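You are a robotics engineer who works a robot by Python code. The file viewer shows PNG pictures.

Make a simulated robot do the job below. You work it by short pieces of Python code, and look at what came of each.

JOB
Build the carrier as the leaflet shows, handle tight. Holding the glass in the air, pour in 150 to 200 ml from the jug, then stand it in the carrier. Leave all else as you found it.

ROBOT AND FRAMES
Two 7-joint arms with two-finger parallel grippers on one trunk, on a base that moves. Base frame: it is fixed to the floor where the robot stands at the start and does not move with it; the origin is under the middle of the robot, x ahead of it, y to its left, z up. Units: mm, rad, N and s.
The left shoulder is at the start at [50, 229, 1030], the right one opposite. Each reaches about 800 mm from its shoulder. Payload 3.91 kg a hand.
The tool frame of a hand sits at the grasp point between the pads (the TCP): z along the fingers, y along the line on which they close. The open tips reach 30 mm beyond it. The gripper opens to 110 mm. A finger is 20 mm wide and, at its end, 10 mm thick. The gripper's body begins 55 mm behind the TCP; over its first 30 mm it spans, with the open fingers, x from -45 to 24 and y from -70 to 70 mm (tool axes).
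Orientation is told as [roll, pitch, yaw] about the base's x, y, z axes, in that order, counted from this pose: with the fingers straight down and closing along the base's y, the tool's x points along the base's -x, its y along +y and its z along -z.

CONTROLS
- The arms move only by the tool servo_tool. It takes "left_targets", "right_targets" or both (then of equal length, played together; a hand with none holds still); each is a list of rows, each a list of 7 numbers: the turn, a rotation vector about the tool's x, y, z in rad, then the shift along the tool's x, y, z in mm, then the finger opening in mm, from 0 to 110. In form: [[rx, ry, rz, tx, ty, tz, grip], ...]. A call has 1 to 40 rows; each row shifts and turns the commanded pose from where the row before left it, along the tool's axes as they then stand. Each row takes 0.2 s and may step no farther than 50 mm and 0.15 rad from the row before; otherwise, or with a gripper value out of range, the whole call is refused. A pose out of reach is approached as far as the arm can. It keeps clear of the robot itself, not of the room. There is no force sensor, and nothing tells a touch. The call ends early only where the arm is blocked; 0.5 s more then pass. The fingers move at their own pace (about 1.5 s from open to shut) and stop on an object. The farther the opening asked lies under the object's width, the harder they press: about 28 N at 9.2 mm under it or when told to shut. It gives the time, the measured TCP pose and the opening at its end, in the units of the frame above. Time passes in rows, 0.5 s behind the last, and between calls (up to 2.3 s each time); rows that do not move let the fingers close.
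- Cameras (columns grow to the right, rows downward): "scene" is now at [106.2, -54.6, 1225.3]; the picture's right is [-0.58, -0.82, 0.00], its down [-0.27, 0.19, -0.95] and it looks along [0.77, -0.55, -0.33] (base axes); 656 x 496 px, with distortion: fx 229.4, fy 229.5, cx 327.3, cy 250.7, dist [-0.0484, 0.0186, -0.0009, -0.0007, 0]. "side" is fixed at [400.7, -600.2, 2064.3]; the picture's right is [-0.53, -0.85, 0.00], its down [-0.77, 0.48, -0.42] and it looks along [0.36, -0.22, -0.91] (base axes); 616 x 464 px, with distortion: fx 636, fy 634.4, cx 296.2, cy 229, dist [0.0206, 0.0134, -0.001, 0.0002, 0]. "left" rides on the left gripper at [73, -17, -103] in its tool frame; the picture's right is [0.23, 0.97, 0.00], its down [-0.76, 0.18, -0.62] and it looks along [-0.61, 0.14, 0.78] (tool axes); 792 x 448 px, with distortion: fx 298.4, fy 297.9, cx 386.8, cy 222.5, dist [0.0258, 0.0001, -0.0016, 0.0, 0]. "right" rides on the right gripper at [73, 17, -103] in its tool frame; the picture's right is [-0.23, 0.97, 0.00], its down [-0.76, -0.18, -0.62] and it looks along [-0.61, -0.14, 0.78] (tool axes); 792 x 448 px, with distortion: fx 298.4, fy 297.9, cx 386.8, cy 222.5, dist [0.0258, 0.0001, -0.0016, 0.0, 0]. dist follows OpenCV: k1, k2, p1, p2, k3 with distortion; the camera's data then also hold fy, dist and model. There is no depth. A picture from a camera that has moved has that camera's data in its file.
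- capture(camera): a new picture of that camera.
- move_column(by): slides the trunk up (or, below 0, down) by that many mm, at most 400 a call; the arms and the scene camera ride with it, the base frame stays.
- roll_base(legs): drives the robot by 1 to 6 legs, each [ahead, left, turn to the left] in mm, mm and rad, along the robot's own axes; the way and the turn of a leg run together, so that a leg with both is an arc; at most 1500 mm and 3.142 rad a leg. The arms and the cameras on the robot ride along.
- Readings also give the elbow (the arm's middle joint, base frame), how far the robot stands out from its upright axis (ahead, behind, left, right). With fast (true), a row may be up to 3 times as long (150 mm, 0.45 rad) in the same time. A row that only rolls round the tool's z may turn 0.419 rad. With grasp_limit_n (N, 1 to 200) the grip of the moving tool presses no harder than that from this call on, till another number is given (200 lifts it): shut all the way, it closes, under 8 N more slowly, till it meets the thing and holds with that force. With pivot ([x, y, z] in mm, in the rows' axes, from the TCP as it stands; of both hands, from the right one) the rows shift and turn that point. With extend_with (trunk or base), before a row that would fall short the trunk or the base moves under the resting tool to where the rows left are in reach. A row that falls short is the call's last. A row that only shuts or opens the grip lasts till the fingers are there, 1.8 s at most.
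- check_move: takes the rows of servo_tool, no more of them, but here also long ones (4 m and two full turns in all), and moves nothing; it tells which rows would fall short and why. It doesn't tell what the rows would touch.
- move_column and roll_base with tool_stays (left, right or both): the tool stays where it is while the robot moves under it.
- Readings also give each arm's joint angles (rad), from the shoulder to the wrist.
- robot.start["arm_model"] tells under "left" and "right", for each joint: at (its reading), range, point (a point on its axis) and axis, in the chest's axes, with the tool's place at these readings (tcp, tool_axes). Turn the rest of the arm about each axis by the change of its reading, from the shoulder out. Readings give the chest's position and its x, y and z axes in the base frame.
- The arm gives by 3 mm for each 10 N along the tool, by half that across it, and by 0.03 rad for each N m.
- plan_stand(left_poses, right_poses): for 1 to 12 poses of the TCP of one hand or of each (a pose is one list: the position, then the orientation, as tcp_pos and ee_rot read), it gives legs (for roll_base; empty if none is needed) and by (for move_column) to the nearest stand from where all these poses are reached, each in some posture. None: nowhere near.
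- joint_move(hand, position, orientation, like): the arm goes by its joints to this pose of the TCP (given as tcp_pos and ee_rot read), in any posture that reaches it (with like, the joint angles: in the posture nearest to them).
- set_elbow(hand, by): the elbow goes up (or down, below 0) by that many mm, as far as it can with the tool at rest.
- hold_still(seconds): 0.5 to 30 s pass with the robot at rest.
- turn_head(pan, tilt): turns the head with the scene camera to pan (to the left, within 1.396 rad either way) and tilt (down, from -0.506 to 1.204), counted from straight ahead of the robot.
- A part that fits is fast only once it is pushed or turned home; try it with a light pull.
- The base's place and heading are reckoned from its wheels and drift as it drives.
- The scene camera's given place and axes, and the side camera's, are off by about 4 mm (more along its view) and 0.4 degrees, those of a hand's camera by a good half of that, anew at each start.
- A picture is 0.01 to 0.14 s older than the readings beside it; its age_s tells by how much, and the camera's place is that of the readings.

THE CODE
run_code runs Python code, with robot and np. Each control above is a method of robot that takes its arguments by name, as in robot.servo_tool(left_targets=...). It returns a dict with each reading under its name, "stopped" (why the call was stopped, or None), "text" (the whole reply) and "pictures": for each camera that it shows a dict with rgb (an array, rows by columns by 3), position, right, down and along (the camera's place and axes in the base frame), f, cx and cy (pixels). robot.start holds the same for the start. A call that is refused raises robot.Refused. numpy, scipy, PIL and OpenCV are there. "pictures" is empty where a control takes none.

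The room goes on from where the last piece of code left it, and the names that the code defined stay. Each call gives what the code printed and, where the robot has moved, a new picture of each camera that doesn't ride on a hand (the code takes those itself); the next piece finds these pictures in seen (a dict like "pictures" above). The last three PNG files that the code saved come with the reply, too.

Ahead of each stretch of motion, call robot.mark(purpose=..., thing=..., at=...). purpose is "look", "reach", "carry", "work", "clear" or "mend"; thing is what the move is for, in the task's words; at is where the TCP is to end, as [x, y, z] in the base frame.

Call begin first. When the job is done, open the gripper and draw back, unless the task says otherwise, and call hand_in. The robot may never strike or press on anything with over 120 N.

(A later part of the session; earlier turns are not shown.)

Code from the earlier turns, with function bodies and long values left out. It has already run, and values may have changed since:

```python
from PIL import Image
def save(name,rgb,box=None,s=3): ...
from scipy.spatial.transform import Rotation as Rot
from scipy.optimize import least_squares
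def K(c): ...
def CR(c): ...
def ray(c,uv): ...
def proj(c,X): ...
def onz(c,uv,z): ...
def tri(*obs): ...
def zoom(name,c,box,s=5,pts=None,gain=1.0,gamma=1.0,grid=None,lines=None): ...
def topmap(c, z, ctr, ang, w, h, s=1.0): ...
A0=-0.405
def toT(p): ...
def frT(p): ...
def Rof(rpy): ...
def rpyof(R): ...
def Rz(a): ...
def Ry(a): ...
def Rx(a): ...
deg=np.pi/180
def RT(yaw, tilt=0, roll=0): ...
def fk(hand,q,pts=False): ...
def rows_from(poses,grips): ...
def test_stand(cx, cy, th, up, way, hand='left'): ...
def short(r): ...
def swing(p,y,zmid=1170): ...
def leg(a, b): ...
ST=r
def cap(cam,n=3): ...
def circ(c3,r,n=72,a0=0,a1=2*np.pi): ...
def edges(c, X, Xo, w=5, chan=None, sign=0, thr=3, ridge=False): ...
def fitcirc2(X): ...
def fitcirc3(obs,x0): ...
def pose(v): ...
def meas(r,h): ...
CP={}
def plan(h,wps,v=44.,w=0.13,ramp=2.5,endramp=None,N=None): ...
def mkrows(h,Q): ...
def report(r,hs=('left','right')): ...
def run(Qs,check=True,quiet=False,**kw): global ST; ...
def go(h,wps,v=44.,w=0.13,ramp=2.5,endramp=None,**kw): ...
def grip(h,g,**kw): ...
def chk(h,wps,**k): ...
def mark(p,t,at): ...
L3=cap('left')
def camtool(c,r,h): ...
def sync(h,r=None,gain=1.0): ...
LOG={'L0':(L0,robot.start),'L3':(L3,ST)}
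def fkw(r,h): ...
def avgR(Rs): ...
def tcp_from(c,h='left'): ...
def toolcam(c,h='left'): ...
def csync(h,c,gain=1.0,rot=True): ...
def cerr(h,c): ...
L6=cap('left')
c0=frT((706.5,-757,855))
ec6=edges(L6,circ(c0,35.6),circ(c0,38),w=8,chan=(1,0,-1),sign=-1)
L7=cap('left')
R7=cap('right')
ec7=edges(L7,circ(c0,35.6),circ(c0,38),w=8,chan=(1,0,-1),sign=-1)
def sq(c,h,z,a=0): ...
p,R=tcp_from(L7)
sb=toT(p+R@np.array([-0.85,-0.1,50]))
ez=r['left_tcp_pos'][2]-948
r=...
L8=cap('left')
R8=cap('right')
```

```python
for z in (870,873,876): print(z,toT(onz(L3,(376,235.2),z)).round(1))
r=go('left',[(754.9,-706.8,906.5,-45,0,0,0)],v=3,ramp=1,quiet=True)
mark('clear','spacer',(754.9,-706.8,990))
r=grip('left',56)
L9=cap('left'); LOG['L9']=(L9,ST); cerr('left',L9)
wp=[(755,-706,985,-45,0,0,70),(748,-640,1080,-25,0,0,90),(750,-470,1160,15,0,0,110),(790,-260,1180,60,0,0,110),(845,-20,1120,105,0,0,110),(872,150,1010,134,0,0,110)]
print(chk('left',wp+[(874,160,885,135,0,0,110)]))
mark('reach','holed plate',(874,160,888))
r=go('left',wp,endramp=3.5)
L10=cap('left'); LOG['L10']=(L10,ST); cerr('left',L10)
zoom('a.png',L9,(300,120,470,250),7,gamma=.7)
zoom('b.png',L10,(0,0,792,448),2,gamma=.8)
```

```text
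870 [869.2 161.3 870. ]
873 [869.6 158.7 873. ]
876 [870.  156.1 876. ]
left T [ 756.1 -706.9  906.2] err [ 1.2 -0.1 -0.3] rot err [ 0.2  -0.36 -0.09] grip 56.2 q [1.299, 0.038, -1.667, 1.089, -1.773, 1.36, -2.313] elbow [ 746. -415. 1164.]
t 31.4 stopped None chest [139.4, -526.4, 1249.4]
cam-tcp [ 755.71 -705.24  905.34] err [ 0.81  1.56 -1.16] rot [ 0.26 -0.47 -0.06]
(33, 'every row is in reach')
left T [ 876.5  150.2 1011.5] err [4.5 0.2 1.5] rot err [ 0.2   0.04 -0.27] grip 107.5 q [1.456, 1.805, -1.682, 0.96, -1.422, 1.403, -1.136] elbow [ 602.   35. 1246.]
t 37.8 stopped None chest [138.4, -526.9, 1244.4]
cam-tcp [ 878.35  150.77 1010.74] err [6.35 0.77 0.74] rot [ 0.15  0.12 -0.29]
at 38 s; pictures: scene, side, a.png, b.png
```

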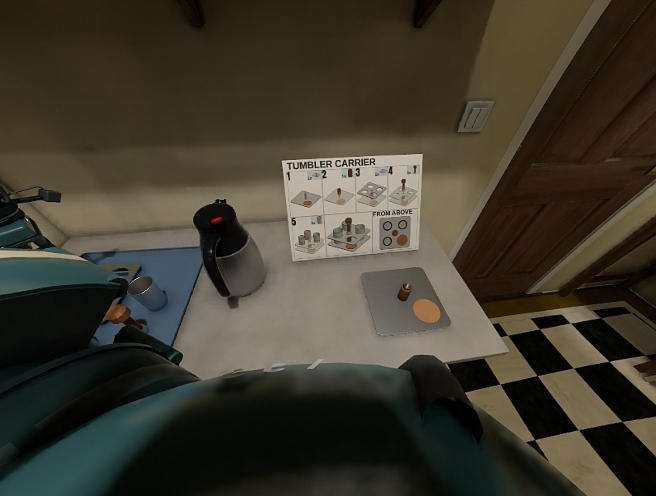

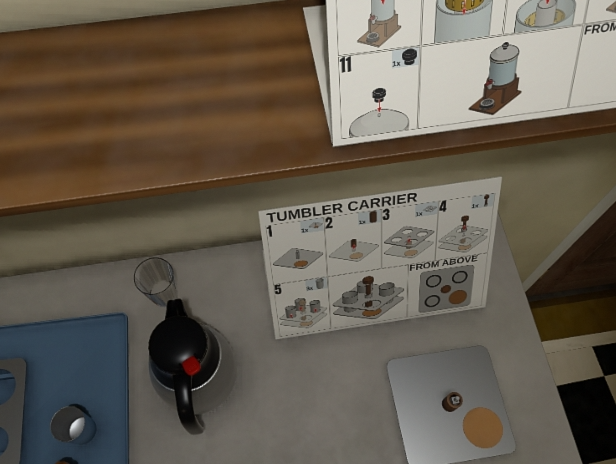

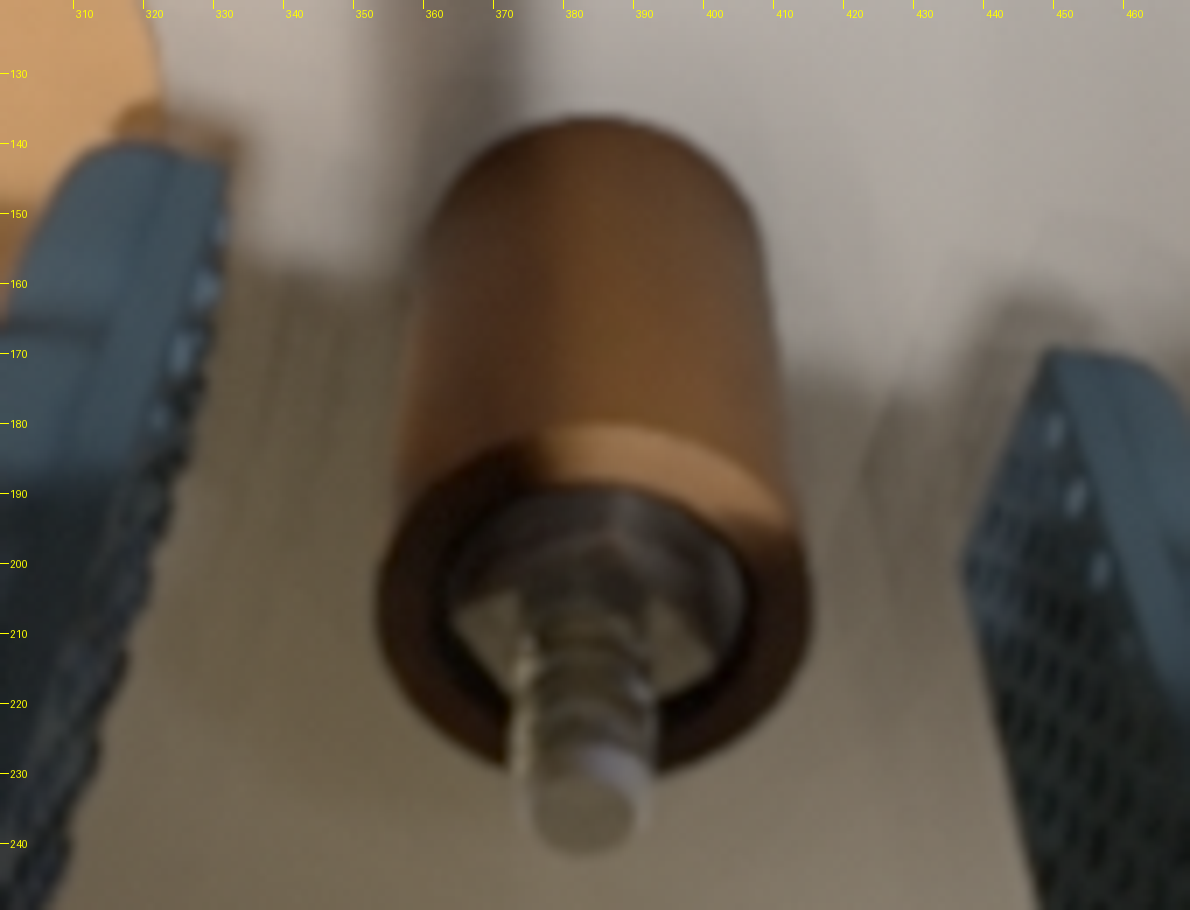

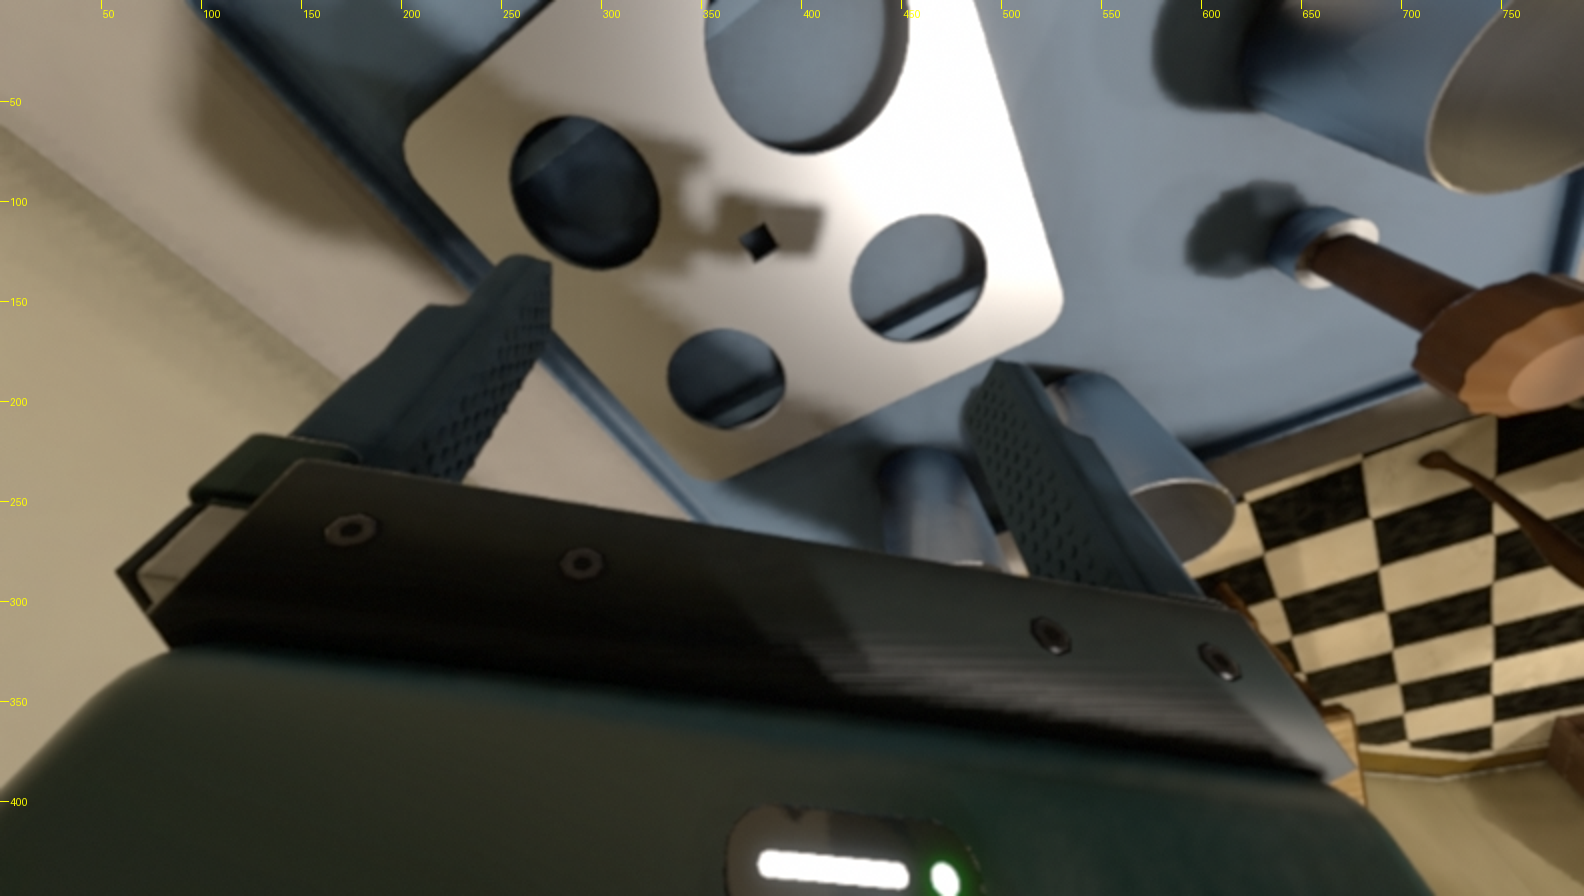

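```python
def holes_fit(c,ctr,z,ang=0,w=5,sign=0):
    out={}
    for n,(a,b,rr) in dict(BR=(1,-1,35),BL=(1,1,29),FL=(-1,1,29),FR=(-1,-1,29)).items():
        cc=frT(np.r_[np.array(ctr)+Rz(ang)[:2,:2]@np.array([a,b])*48.5,z])
        out[n]=edges(c,circ(cc,rr),circ(cc,rr+2),w=w,chan=(1,0,-.5),sign=1,thr=4)
    return out
print(toT(tri((L3,(376,235.2)),(L10,(378.7,120.6)))[0]))
H10=holes_fit(L10,(870,159),873); H3=holes_fit(L3,(870,159),873,w=3)
for z in (870,873):
  for n in H10:
    f,m=fitcirc2(onz(L10,H10[n],z)); f3,m3=fitcirc2(onz(L3,H3[n],z)); print(z,n,toT(f).round(2),round(m,2),toT(f3).round(2),round(m3,2))
zoom('a.png',L10,(230,0,540,240),4.5,pts=np.vstack(list(H10.values())),gamma=.7)
m=topmap(L10,865,frT((870,159)),A0,260,260,4); Image.fromarray((255*(m/255)**.6).astype(np.uint8)).save('b.png')
```

```text
[869.20444688 165.25129206 865.        ]
870 BR [917.62 113.03  34.16] 0.05 [916.64 111.6   34.18] 0.12
870 BL [921.05 210.59  28.7 ] 0.18 [920.15 209.85  28.52] 0.07
870 FL [823.42 214.08  28.33] 0.55 [821.55 213.07  28.44] 0.27
870 FR [819.57 116.37  28.55] 0.18 [818.08 114.5   29.16] 0.26
873 BR [917.91 112.99  33.74] 0.05 [916.47 109.59  33.79] 0.12
873 BL [921.29 209.34  28.34] 0.18 [919.94 206.72  28.2 ] 0.07
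873 FL [824.88 212.79  27.98] 0.55 [822.48 209.9   28.11] 0.26
873 FR [821.08 116.29  28.19] 0.18 [819.04 112.46  28.83] 0.26
at 38 s; pictures: a.png, b.png
```

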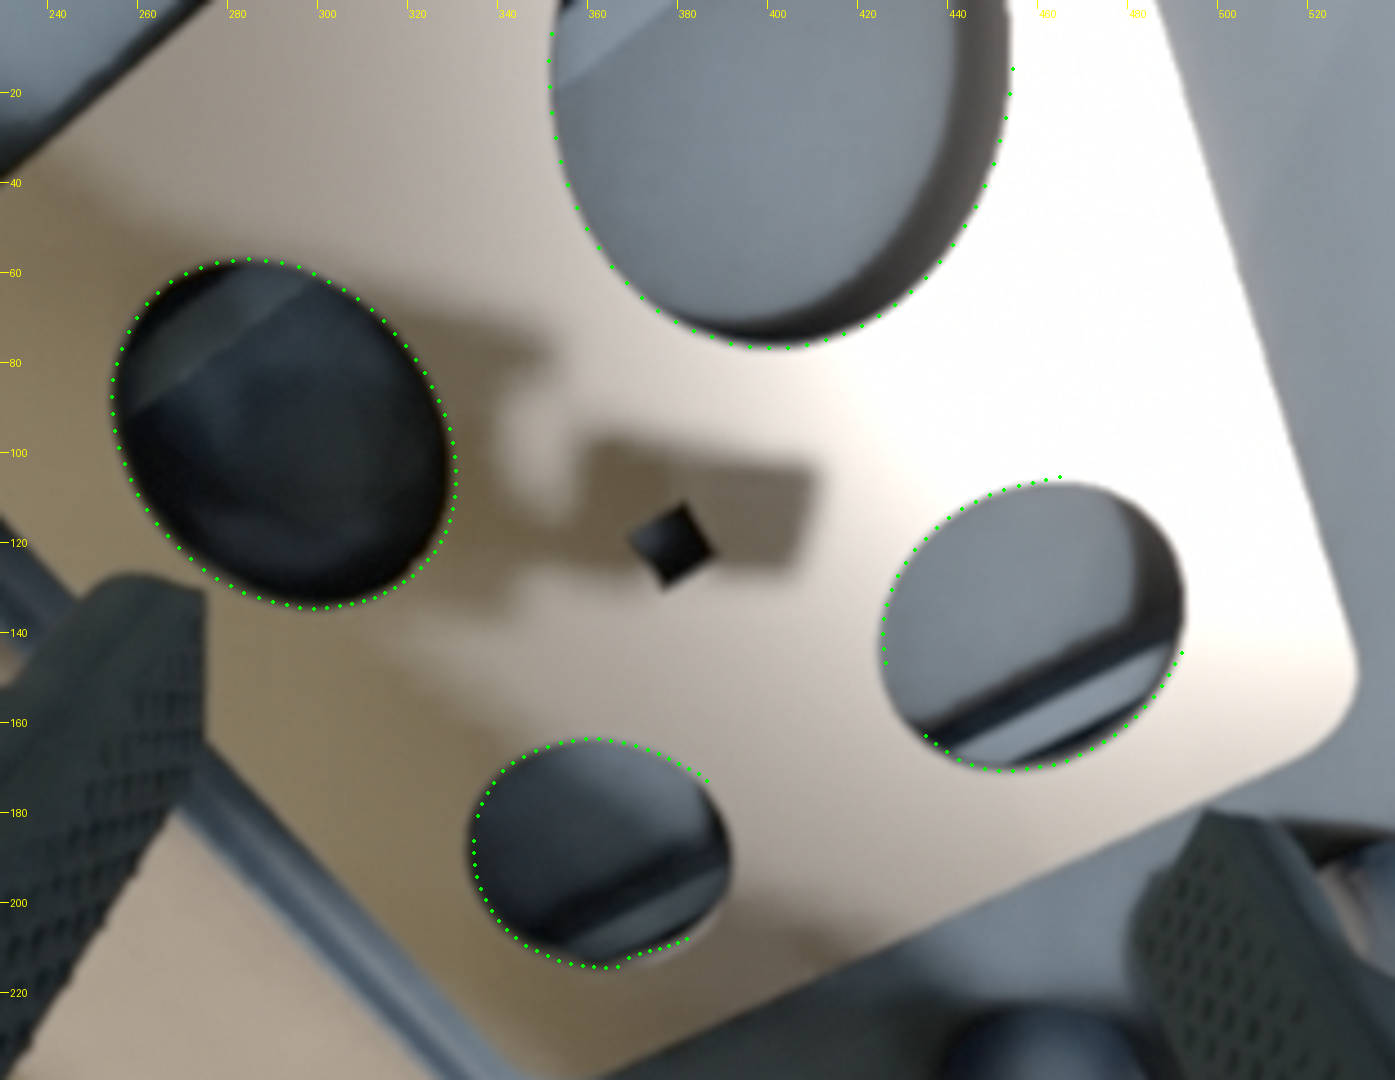

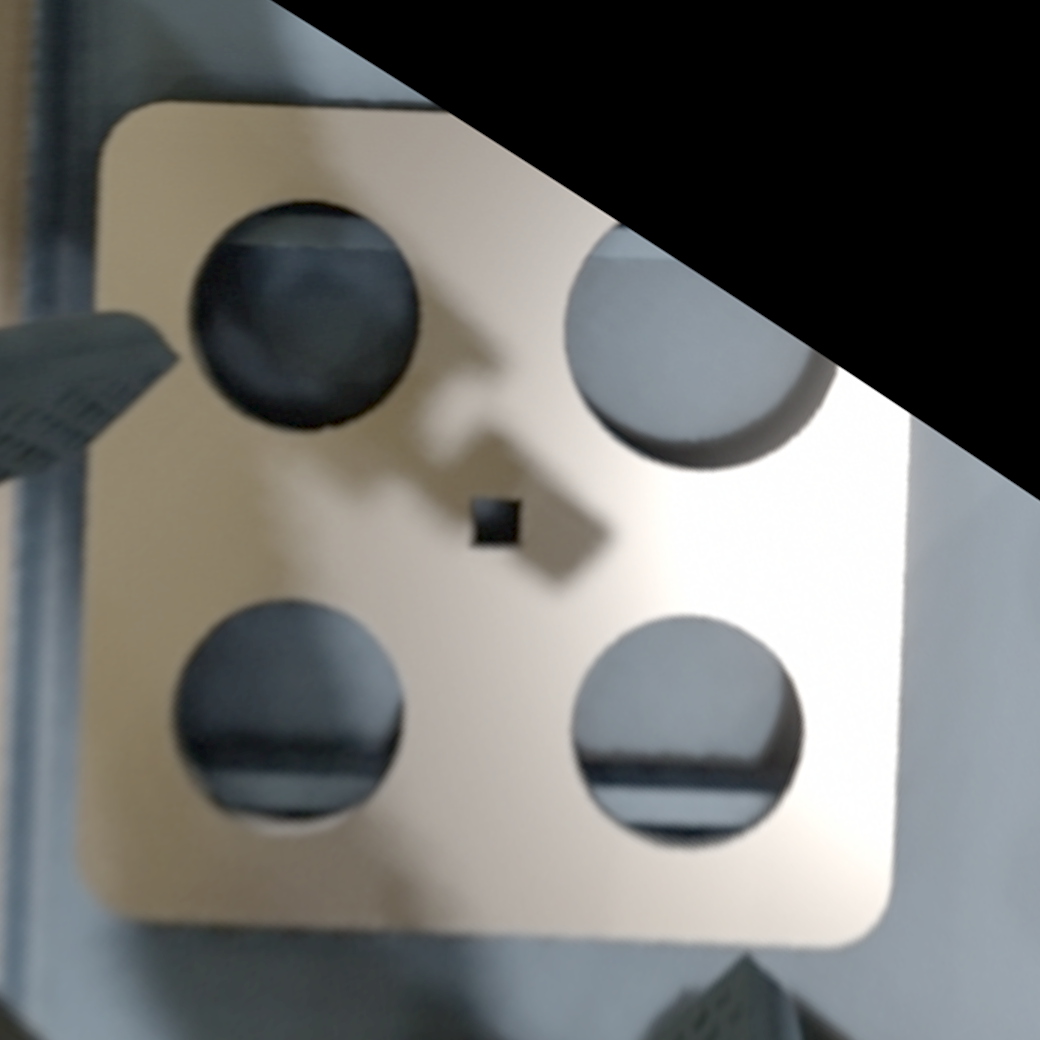

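```python
def bsync(h,c,gain=1.0,rgain=0.0):
    p1,R1=tcp_from(c,h); p2,R2=meas(ST,h); p=(p1+p2)/2; R=avgR([R1,R2]); pc,Rc=CP[h]
    CP[h]=(pc+gain*(p-pc), Rot.from_rotvec(rgain*Rot.from_matrix(R@Rc.T).as_rotvec()).as_matrix()@Rc)
bsync('left',L10,1.0,0.7)
r=go('left',[(870,163,940,133,0,0,104),(870,163,889,133,0,0,102)],v=30,endramp=3.5)
L11=cap('left'); LOG['L11']=(L11,ST); cerr('left',L11)
zoom('a.png',L11,(0,0,792,448),2,gamma=.7)
```

```text
left T [870.4 162.8 889.5] err [ 0.4 -0.2  0.5] rot err [ 0.03 -0.2  -0.13] grip 101.5 q [1.323, 1.573, -2.292, 0.712, -0.735, 0.998, -1.414] elbow [ 656.    3. 1230.]
t 39.8 stopped None chest [138.4, -527.0, 1244.4]
cam-tcp [870.33 161.84 888.76] err [ 0.33 -1.16 -0.24] rot [ 0.02 -0.24 -0.13]
at 40 s; pictures: scene, side, a.png
```

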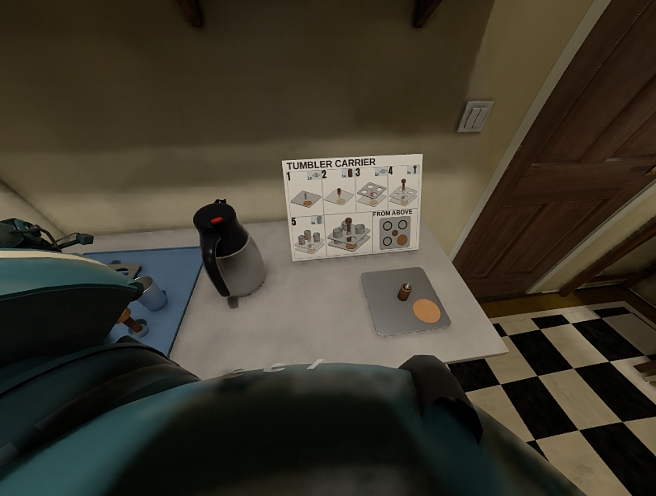

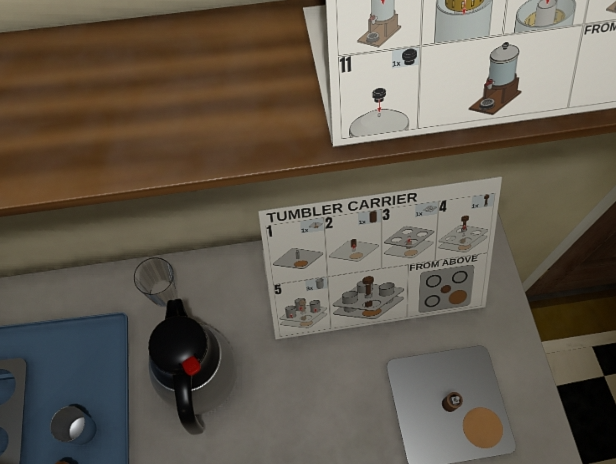

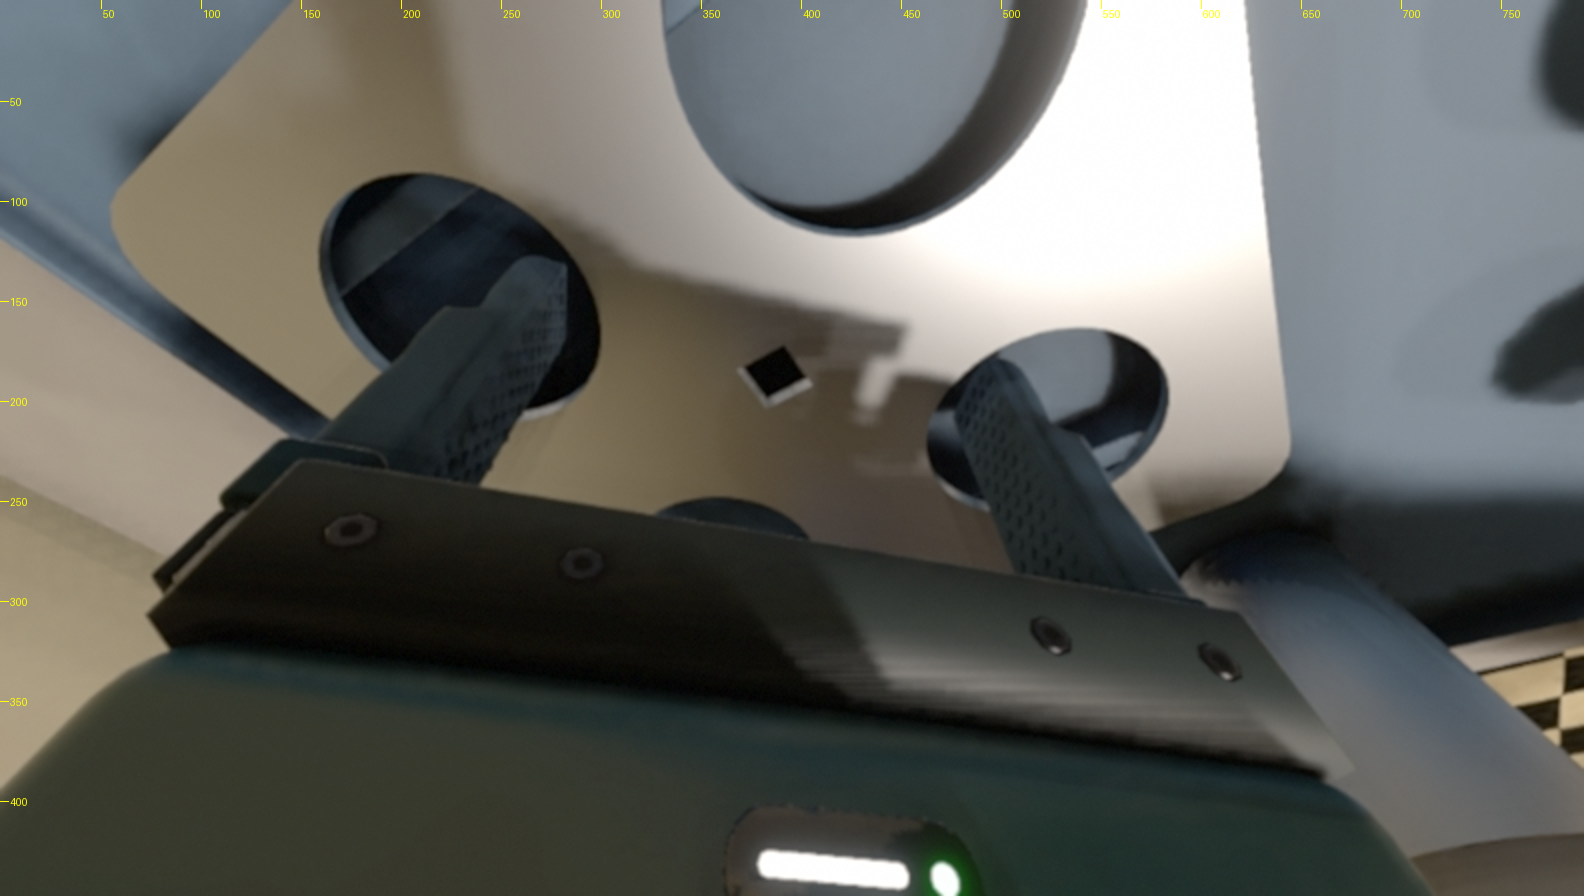

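```python
r=grip('left',66)
L12=cap('left'); LOG['L12']=(L12,ST)
mark('carry','holed plate onto the post',(755.5,-707,922))
r=go('left',[(870,163,925,133,0,0,66),(866,150,1010,132,0,0,66)],v=32,ramp=3)
L13=cap('left'); LOG['L13']=(L13,ST); cerr('left',L13)
zoom('a.png',L12,(0,0,792,448),2,gamma=.7)
zoom('b.png',L13,(0,0,792,448),2,gamma=.7)
```

```text
left T [870.4 162.8 889.6] err [ 0.4 -0.2  0.6] rot err [ 0.03 -0.2  -0.13] grip 80.3 q [1.323, 1.573, -2.292, 0.712, -0.735, 0.998, -1.414] elbow [ 656.    3. 1230.]
t 40.6 stopped None chest [138.4, -527.0, 1244.4]
left T [ 864.6  148.4 1010.6] err [-1.4 -1.6  0.6] rot err [ 0.31 -0.34 -0.16] grip 80.2 q [1.377, 1.854, -1.649, 1.031, -1.389, 1.368, -1.154] elbow [ 589.   41. 1252.]
t 42.4 stopped None chest [138.6, -526.8, 1244.4]
cam-tcp [ 865.04  149.19 1010.87] err [-0.96 -0.81  0.87] rot [ 0.18 -0.15 -0.2 ]
at 42 s; pictures: scene, side, a.png, b.png
```

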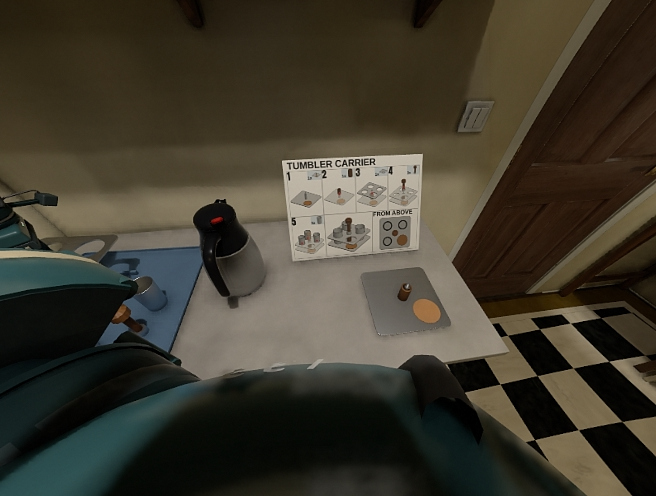

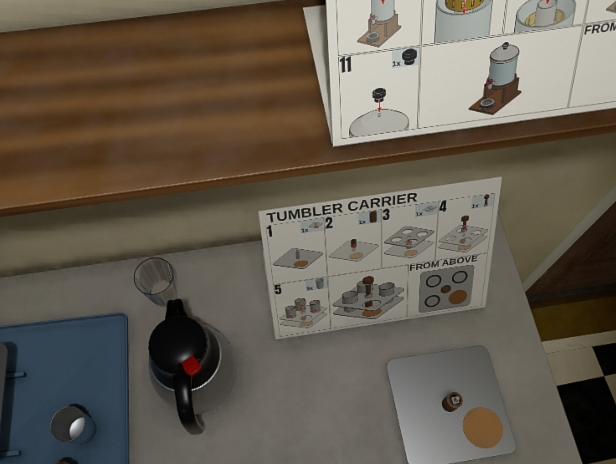

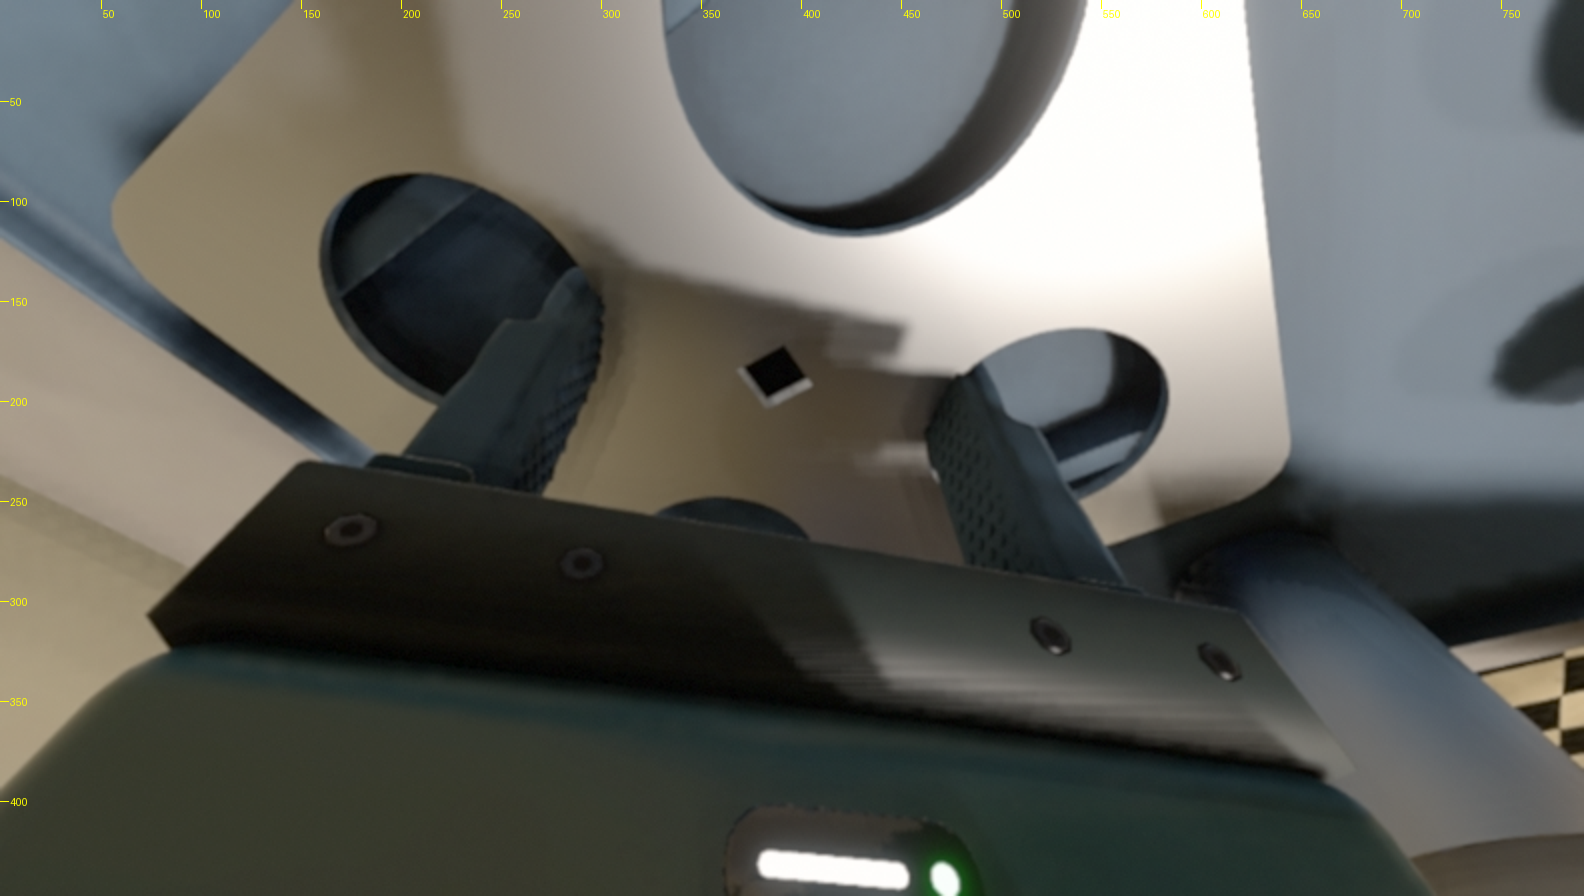

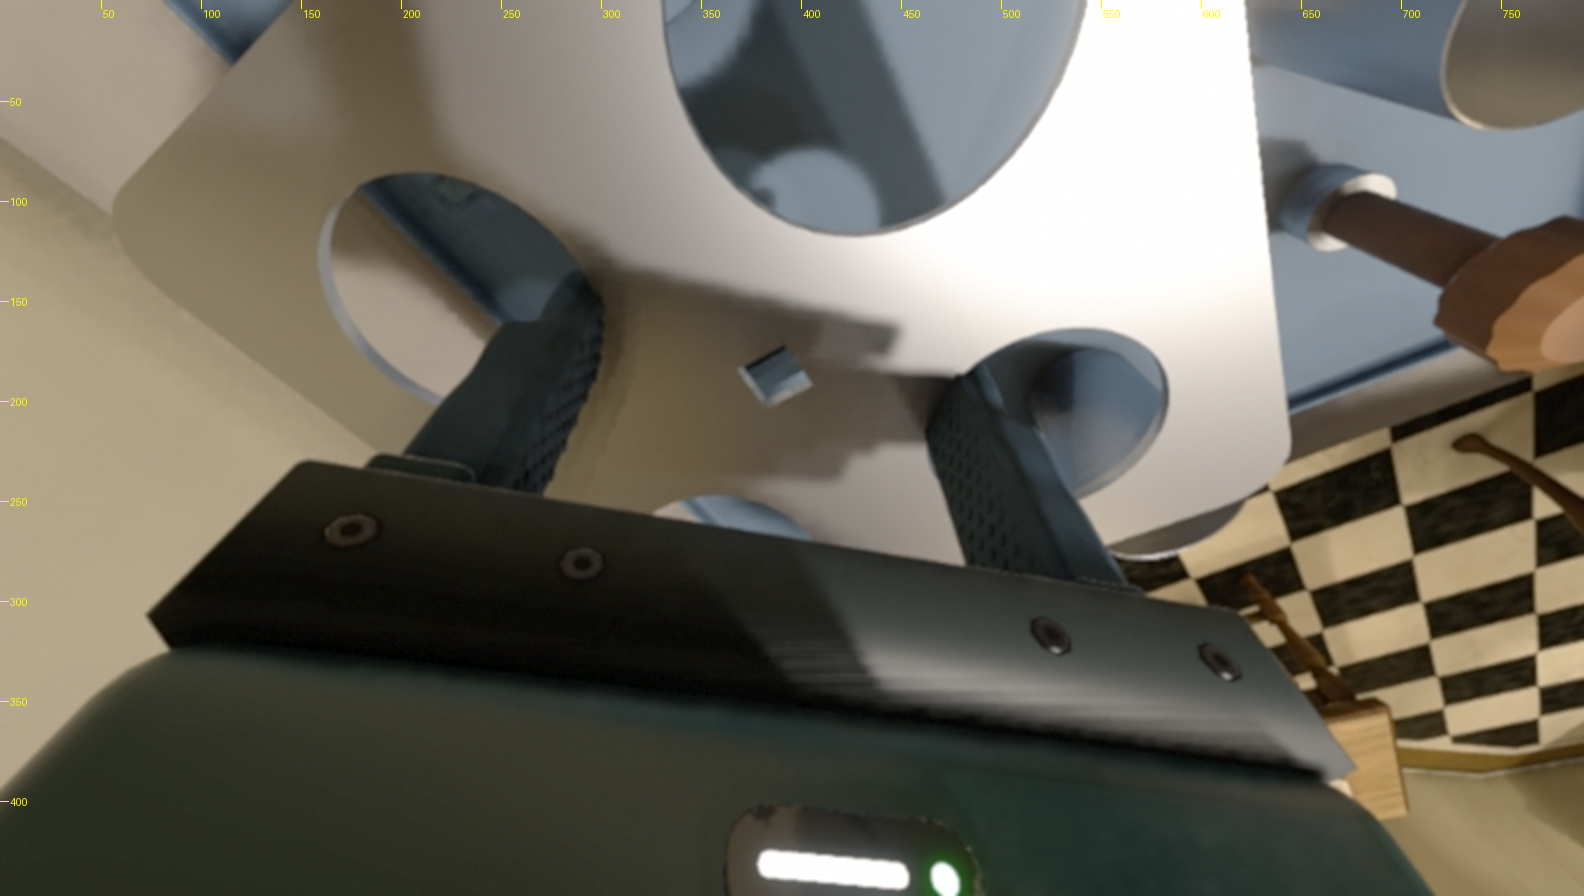

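```python
def seg(a,b,n=30): return np.linspace(np.array(a,float),np.array(b,float),n)
def base_edges(c,ctr,z,ang,h=99.5,w=4,span=78):
    out=[]
    for k in range(4):
        Rk=Rz(ang+k*np.pi/2)
        X=frT(seg((h,-span,0),(h,span,0),40)@Rk.T+np.r_[ctr,z]); Xo=frT(seg((h+2,-span,0),(h+2,span,0),40)@Rk.T+np.r_[ctr,z])
        out.append(edges(c,X,Xo,w=w,thr=1.5))
    return out
for nm,c in (('L6',L6),('L7',L7)):
    E=base_edges(c,(755.5,-707.4),856.5,-0.01)
    for k,e in enumerate(E):
        if len(e)>5:
            X=(toT(onz(c,e,856.5))-np.array([755.5,-707.4,0]))@Rz(k*np.pi/2)
            f=least_squares(lambda p:X[:,0]-p[0]+p[1]*X[:,1],[99.5,0],loss='cauchy',f_scale=.2)
            print(nm,k,len(e),'dist',f.x[0].round(2),'ang',(f.x[1]/deg).round(2),np.median(abs(f.fun)).round(2))
zoom('a.png',L7,(150,0,620,260),3,pts=np.vstack([e for e in E if len(e)]))
zoom('b.png',L13,(360,165,415,210),20,gamma=.8)
zoom('c.png',L12,(360,165,415,210),20,gamma=.8)
```

```text
L6 0 28 dist 100.05 ang -0.09 0.07
L6 1 24 dist 98.69 ang -0.19 0.08
L6 2 10 dist 98.19 ang -0.29 0.03
L6 3 33 dist 99.47 ang 0.31 0.09
L7 0 36 dist 100.05 ang 2.21 0.81
L7 1 24 dist 98.0 ang 0.43 0.17
L7 2 10 dist 99.35 ang -0.05 0.09
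L7 3 32 dist 98.39 ang 0.36 0.04
at 42 s; pictures: a.png, b.png, c.png
```

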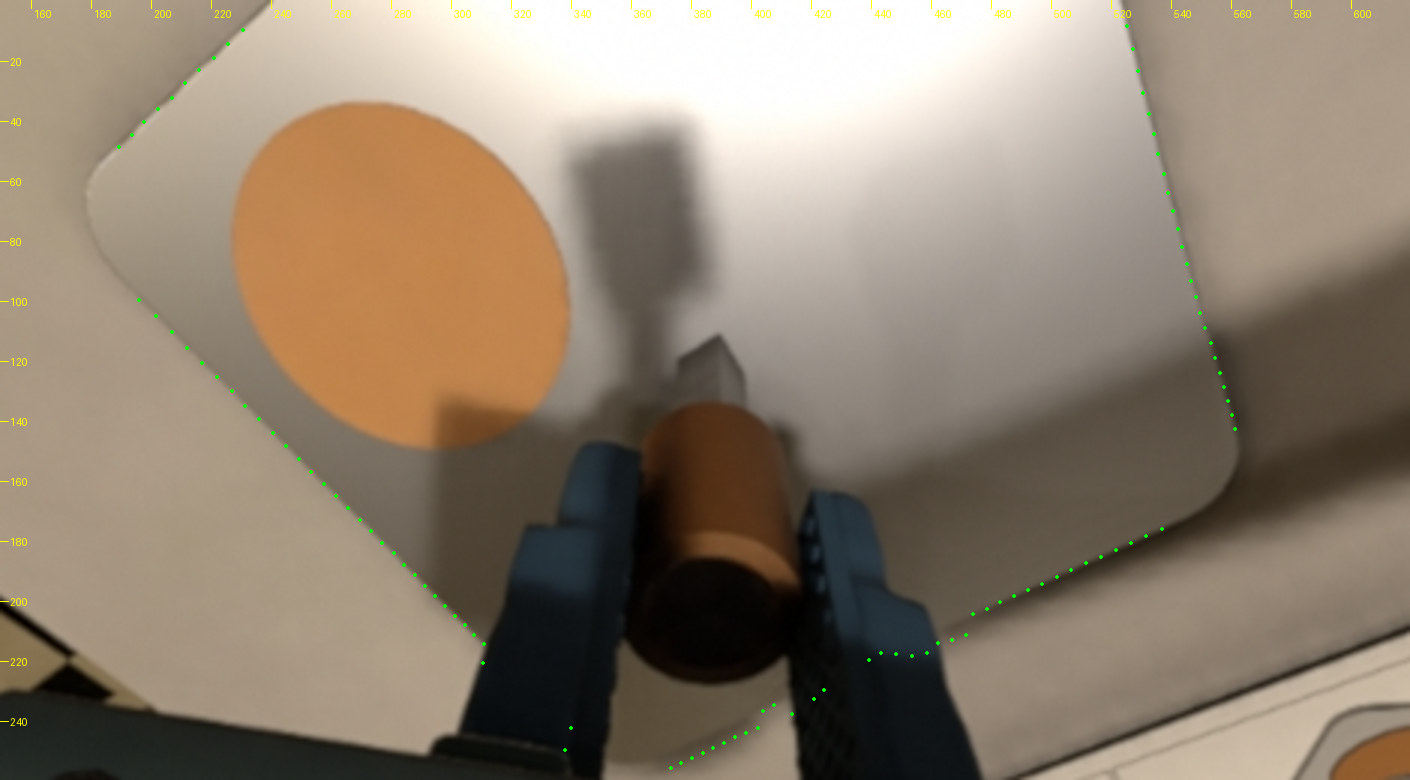

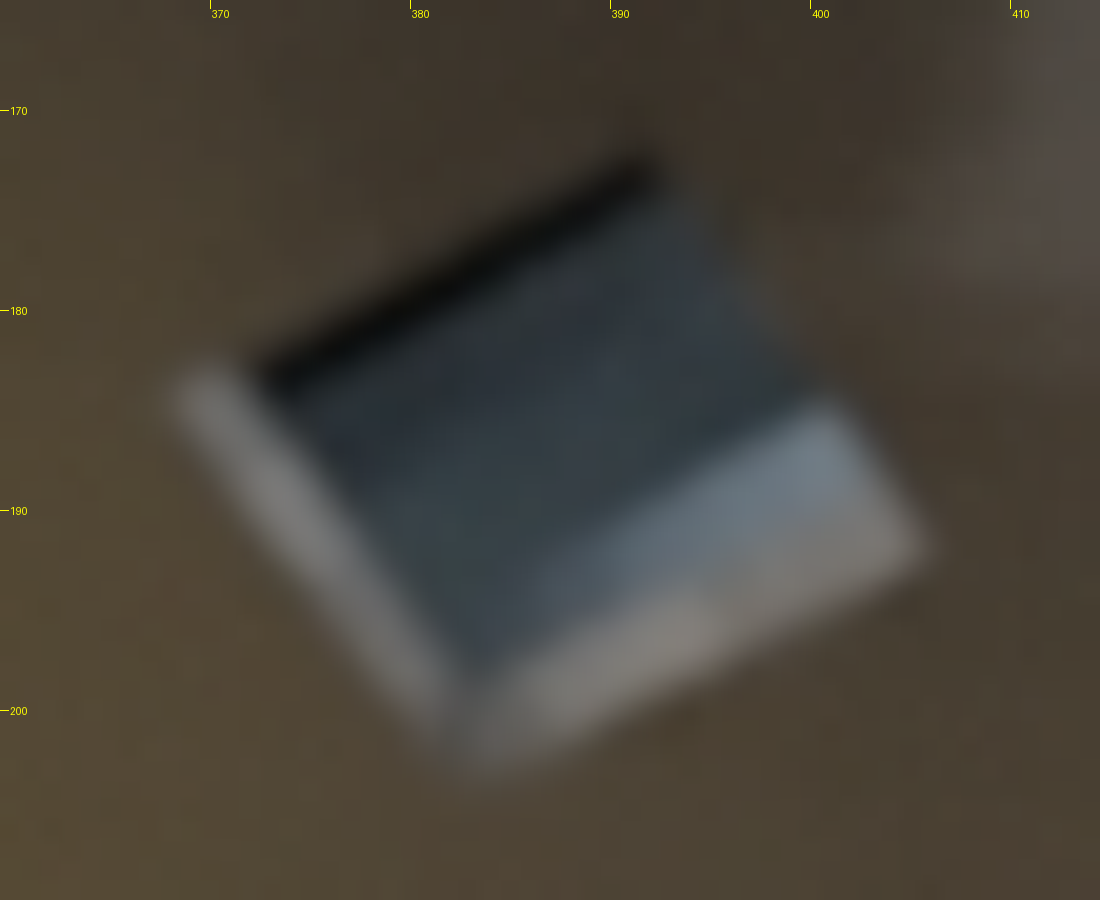

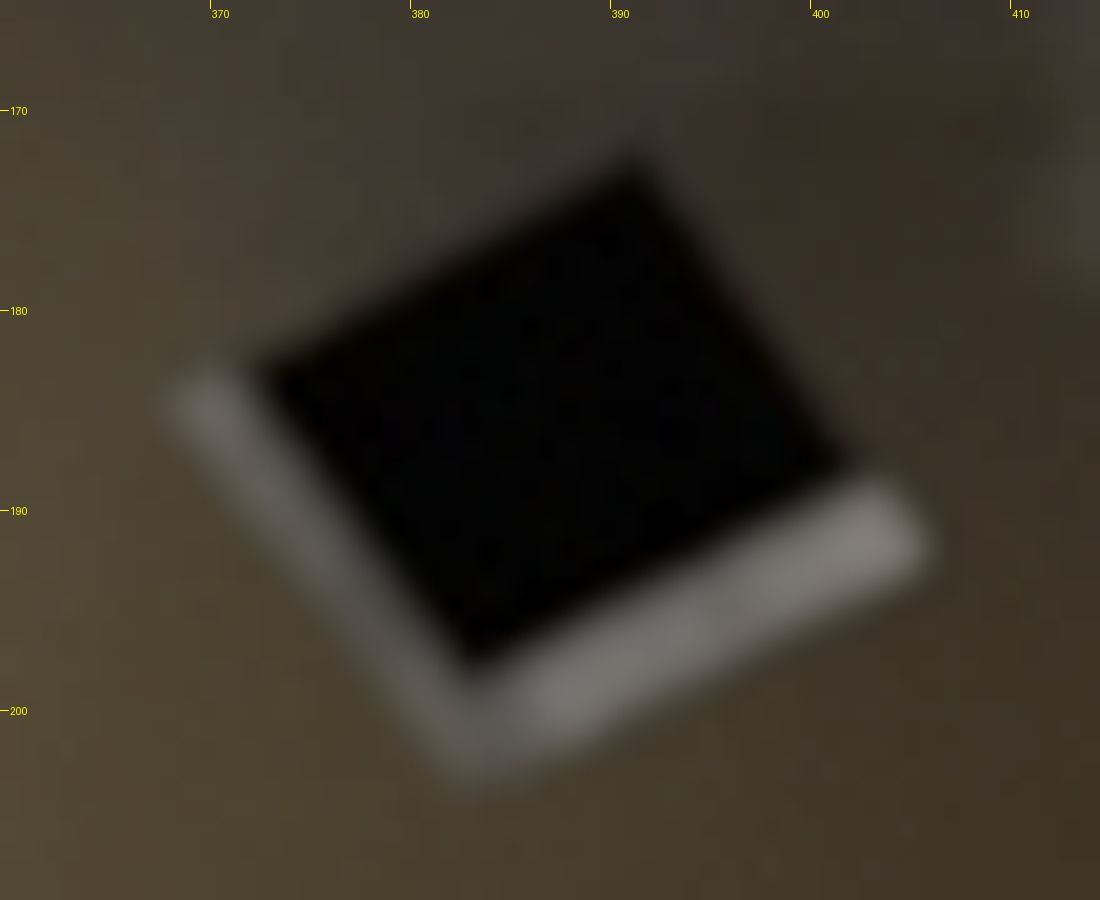

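```python
wp=[(848,40,1125,120,0,0,66),(820,-80,1178,103,0,0,66),(790,-260,1188,80,0,0,66),(765,-450,1165,60,0,0,66),(757,-620,1075,49,0,0,66),(755.5,-700,995,45,0,0,66),(755.5,-707.2,962,45,0,0,66)]
print(chk('left',wp+[(755.5,-707.2,915,45,0,0,66)]))
r=go('left',wp,v=42,ramp=3,endramp=4)
L14=cap('left'); LOG['L14']=(L14,ST); R14=cap('right'); cerr('left',L14)
zoom('a.png',L14,(0,0,792,448),2,gamma=.8)
zoom('b.png',R14,(500,0,792,200),5,gamma=.8)
```

```text
(27, 'every row is in reach')
left T [ 753.4 -708.8  961.9] err [-2.1 -1.6 -0.1] rot err [ 0.2  -0.28 -0.25] grip 80.2 q [1.395, 0.068, -1.607, 1.18, -1.719, 1.463, -0.707] elbow [ 756. -412. 1188.]
t 48.7 stopped None chest [139.2, -527.1, 1243.7]
cam-tcp [ 754.22 -708.69  961.82] err [-1.28 -1.49 -0.18] rot [ 0.22 -0.11 -0.31]
at 49 s; pictures: scene, side, a.png, b.png
```

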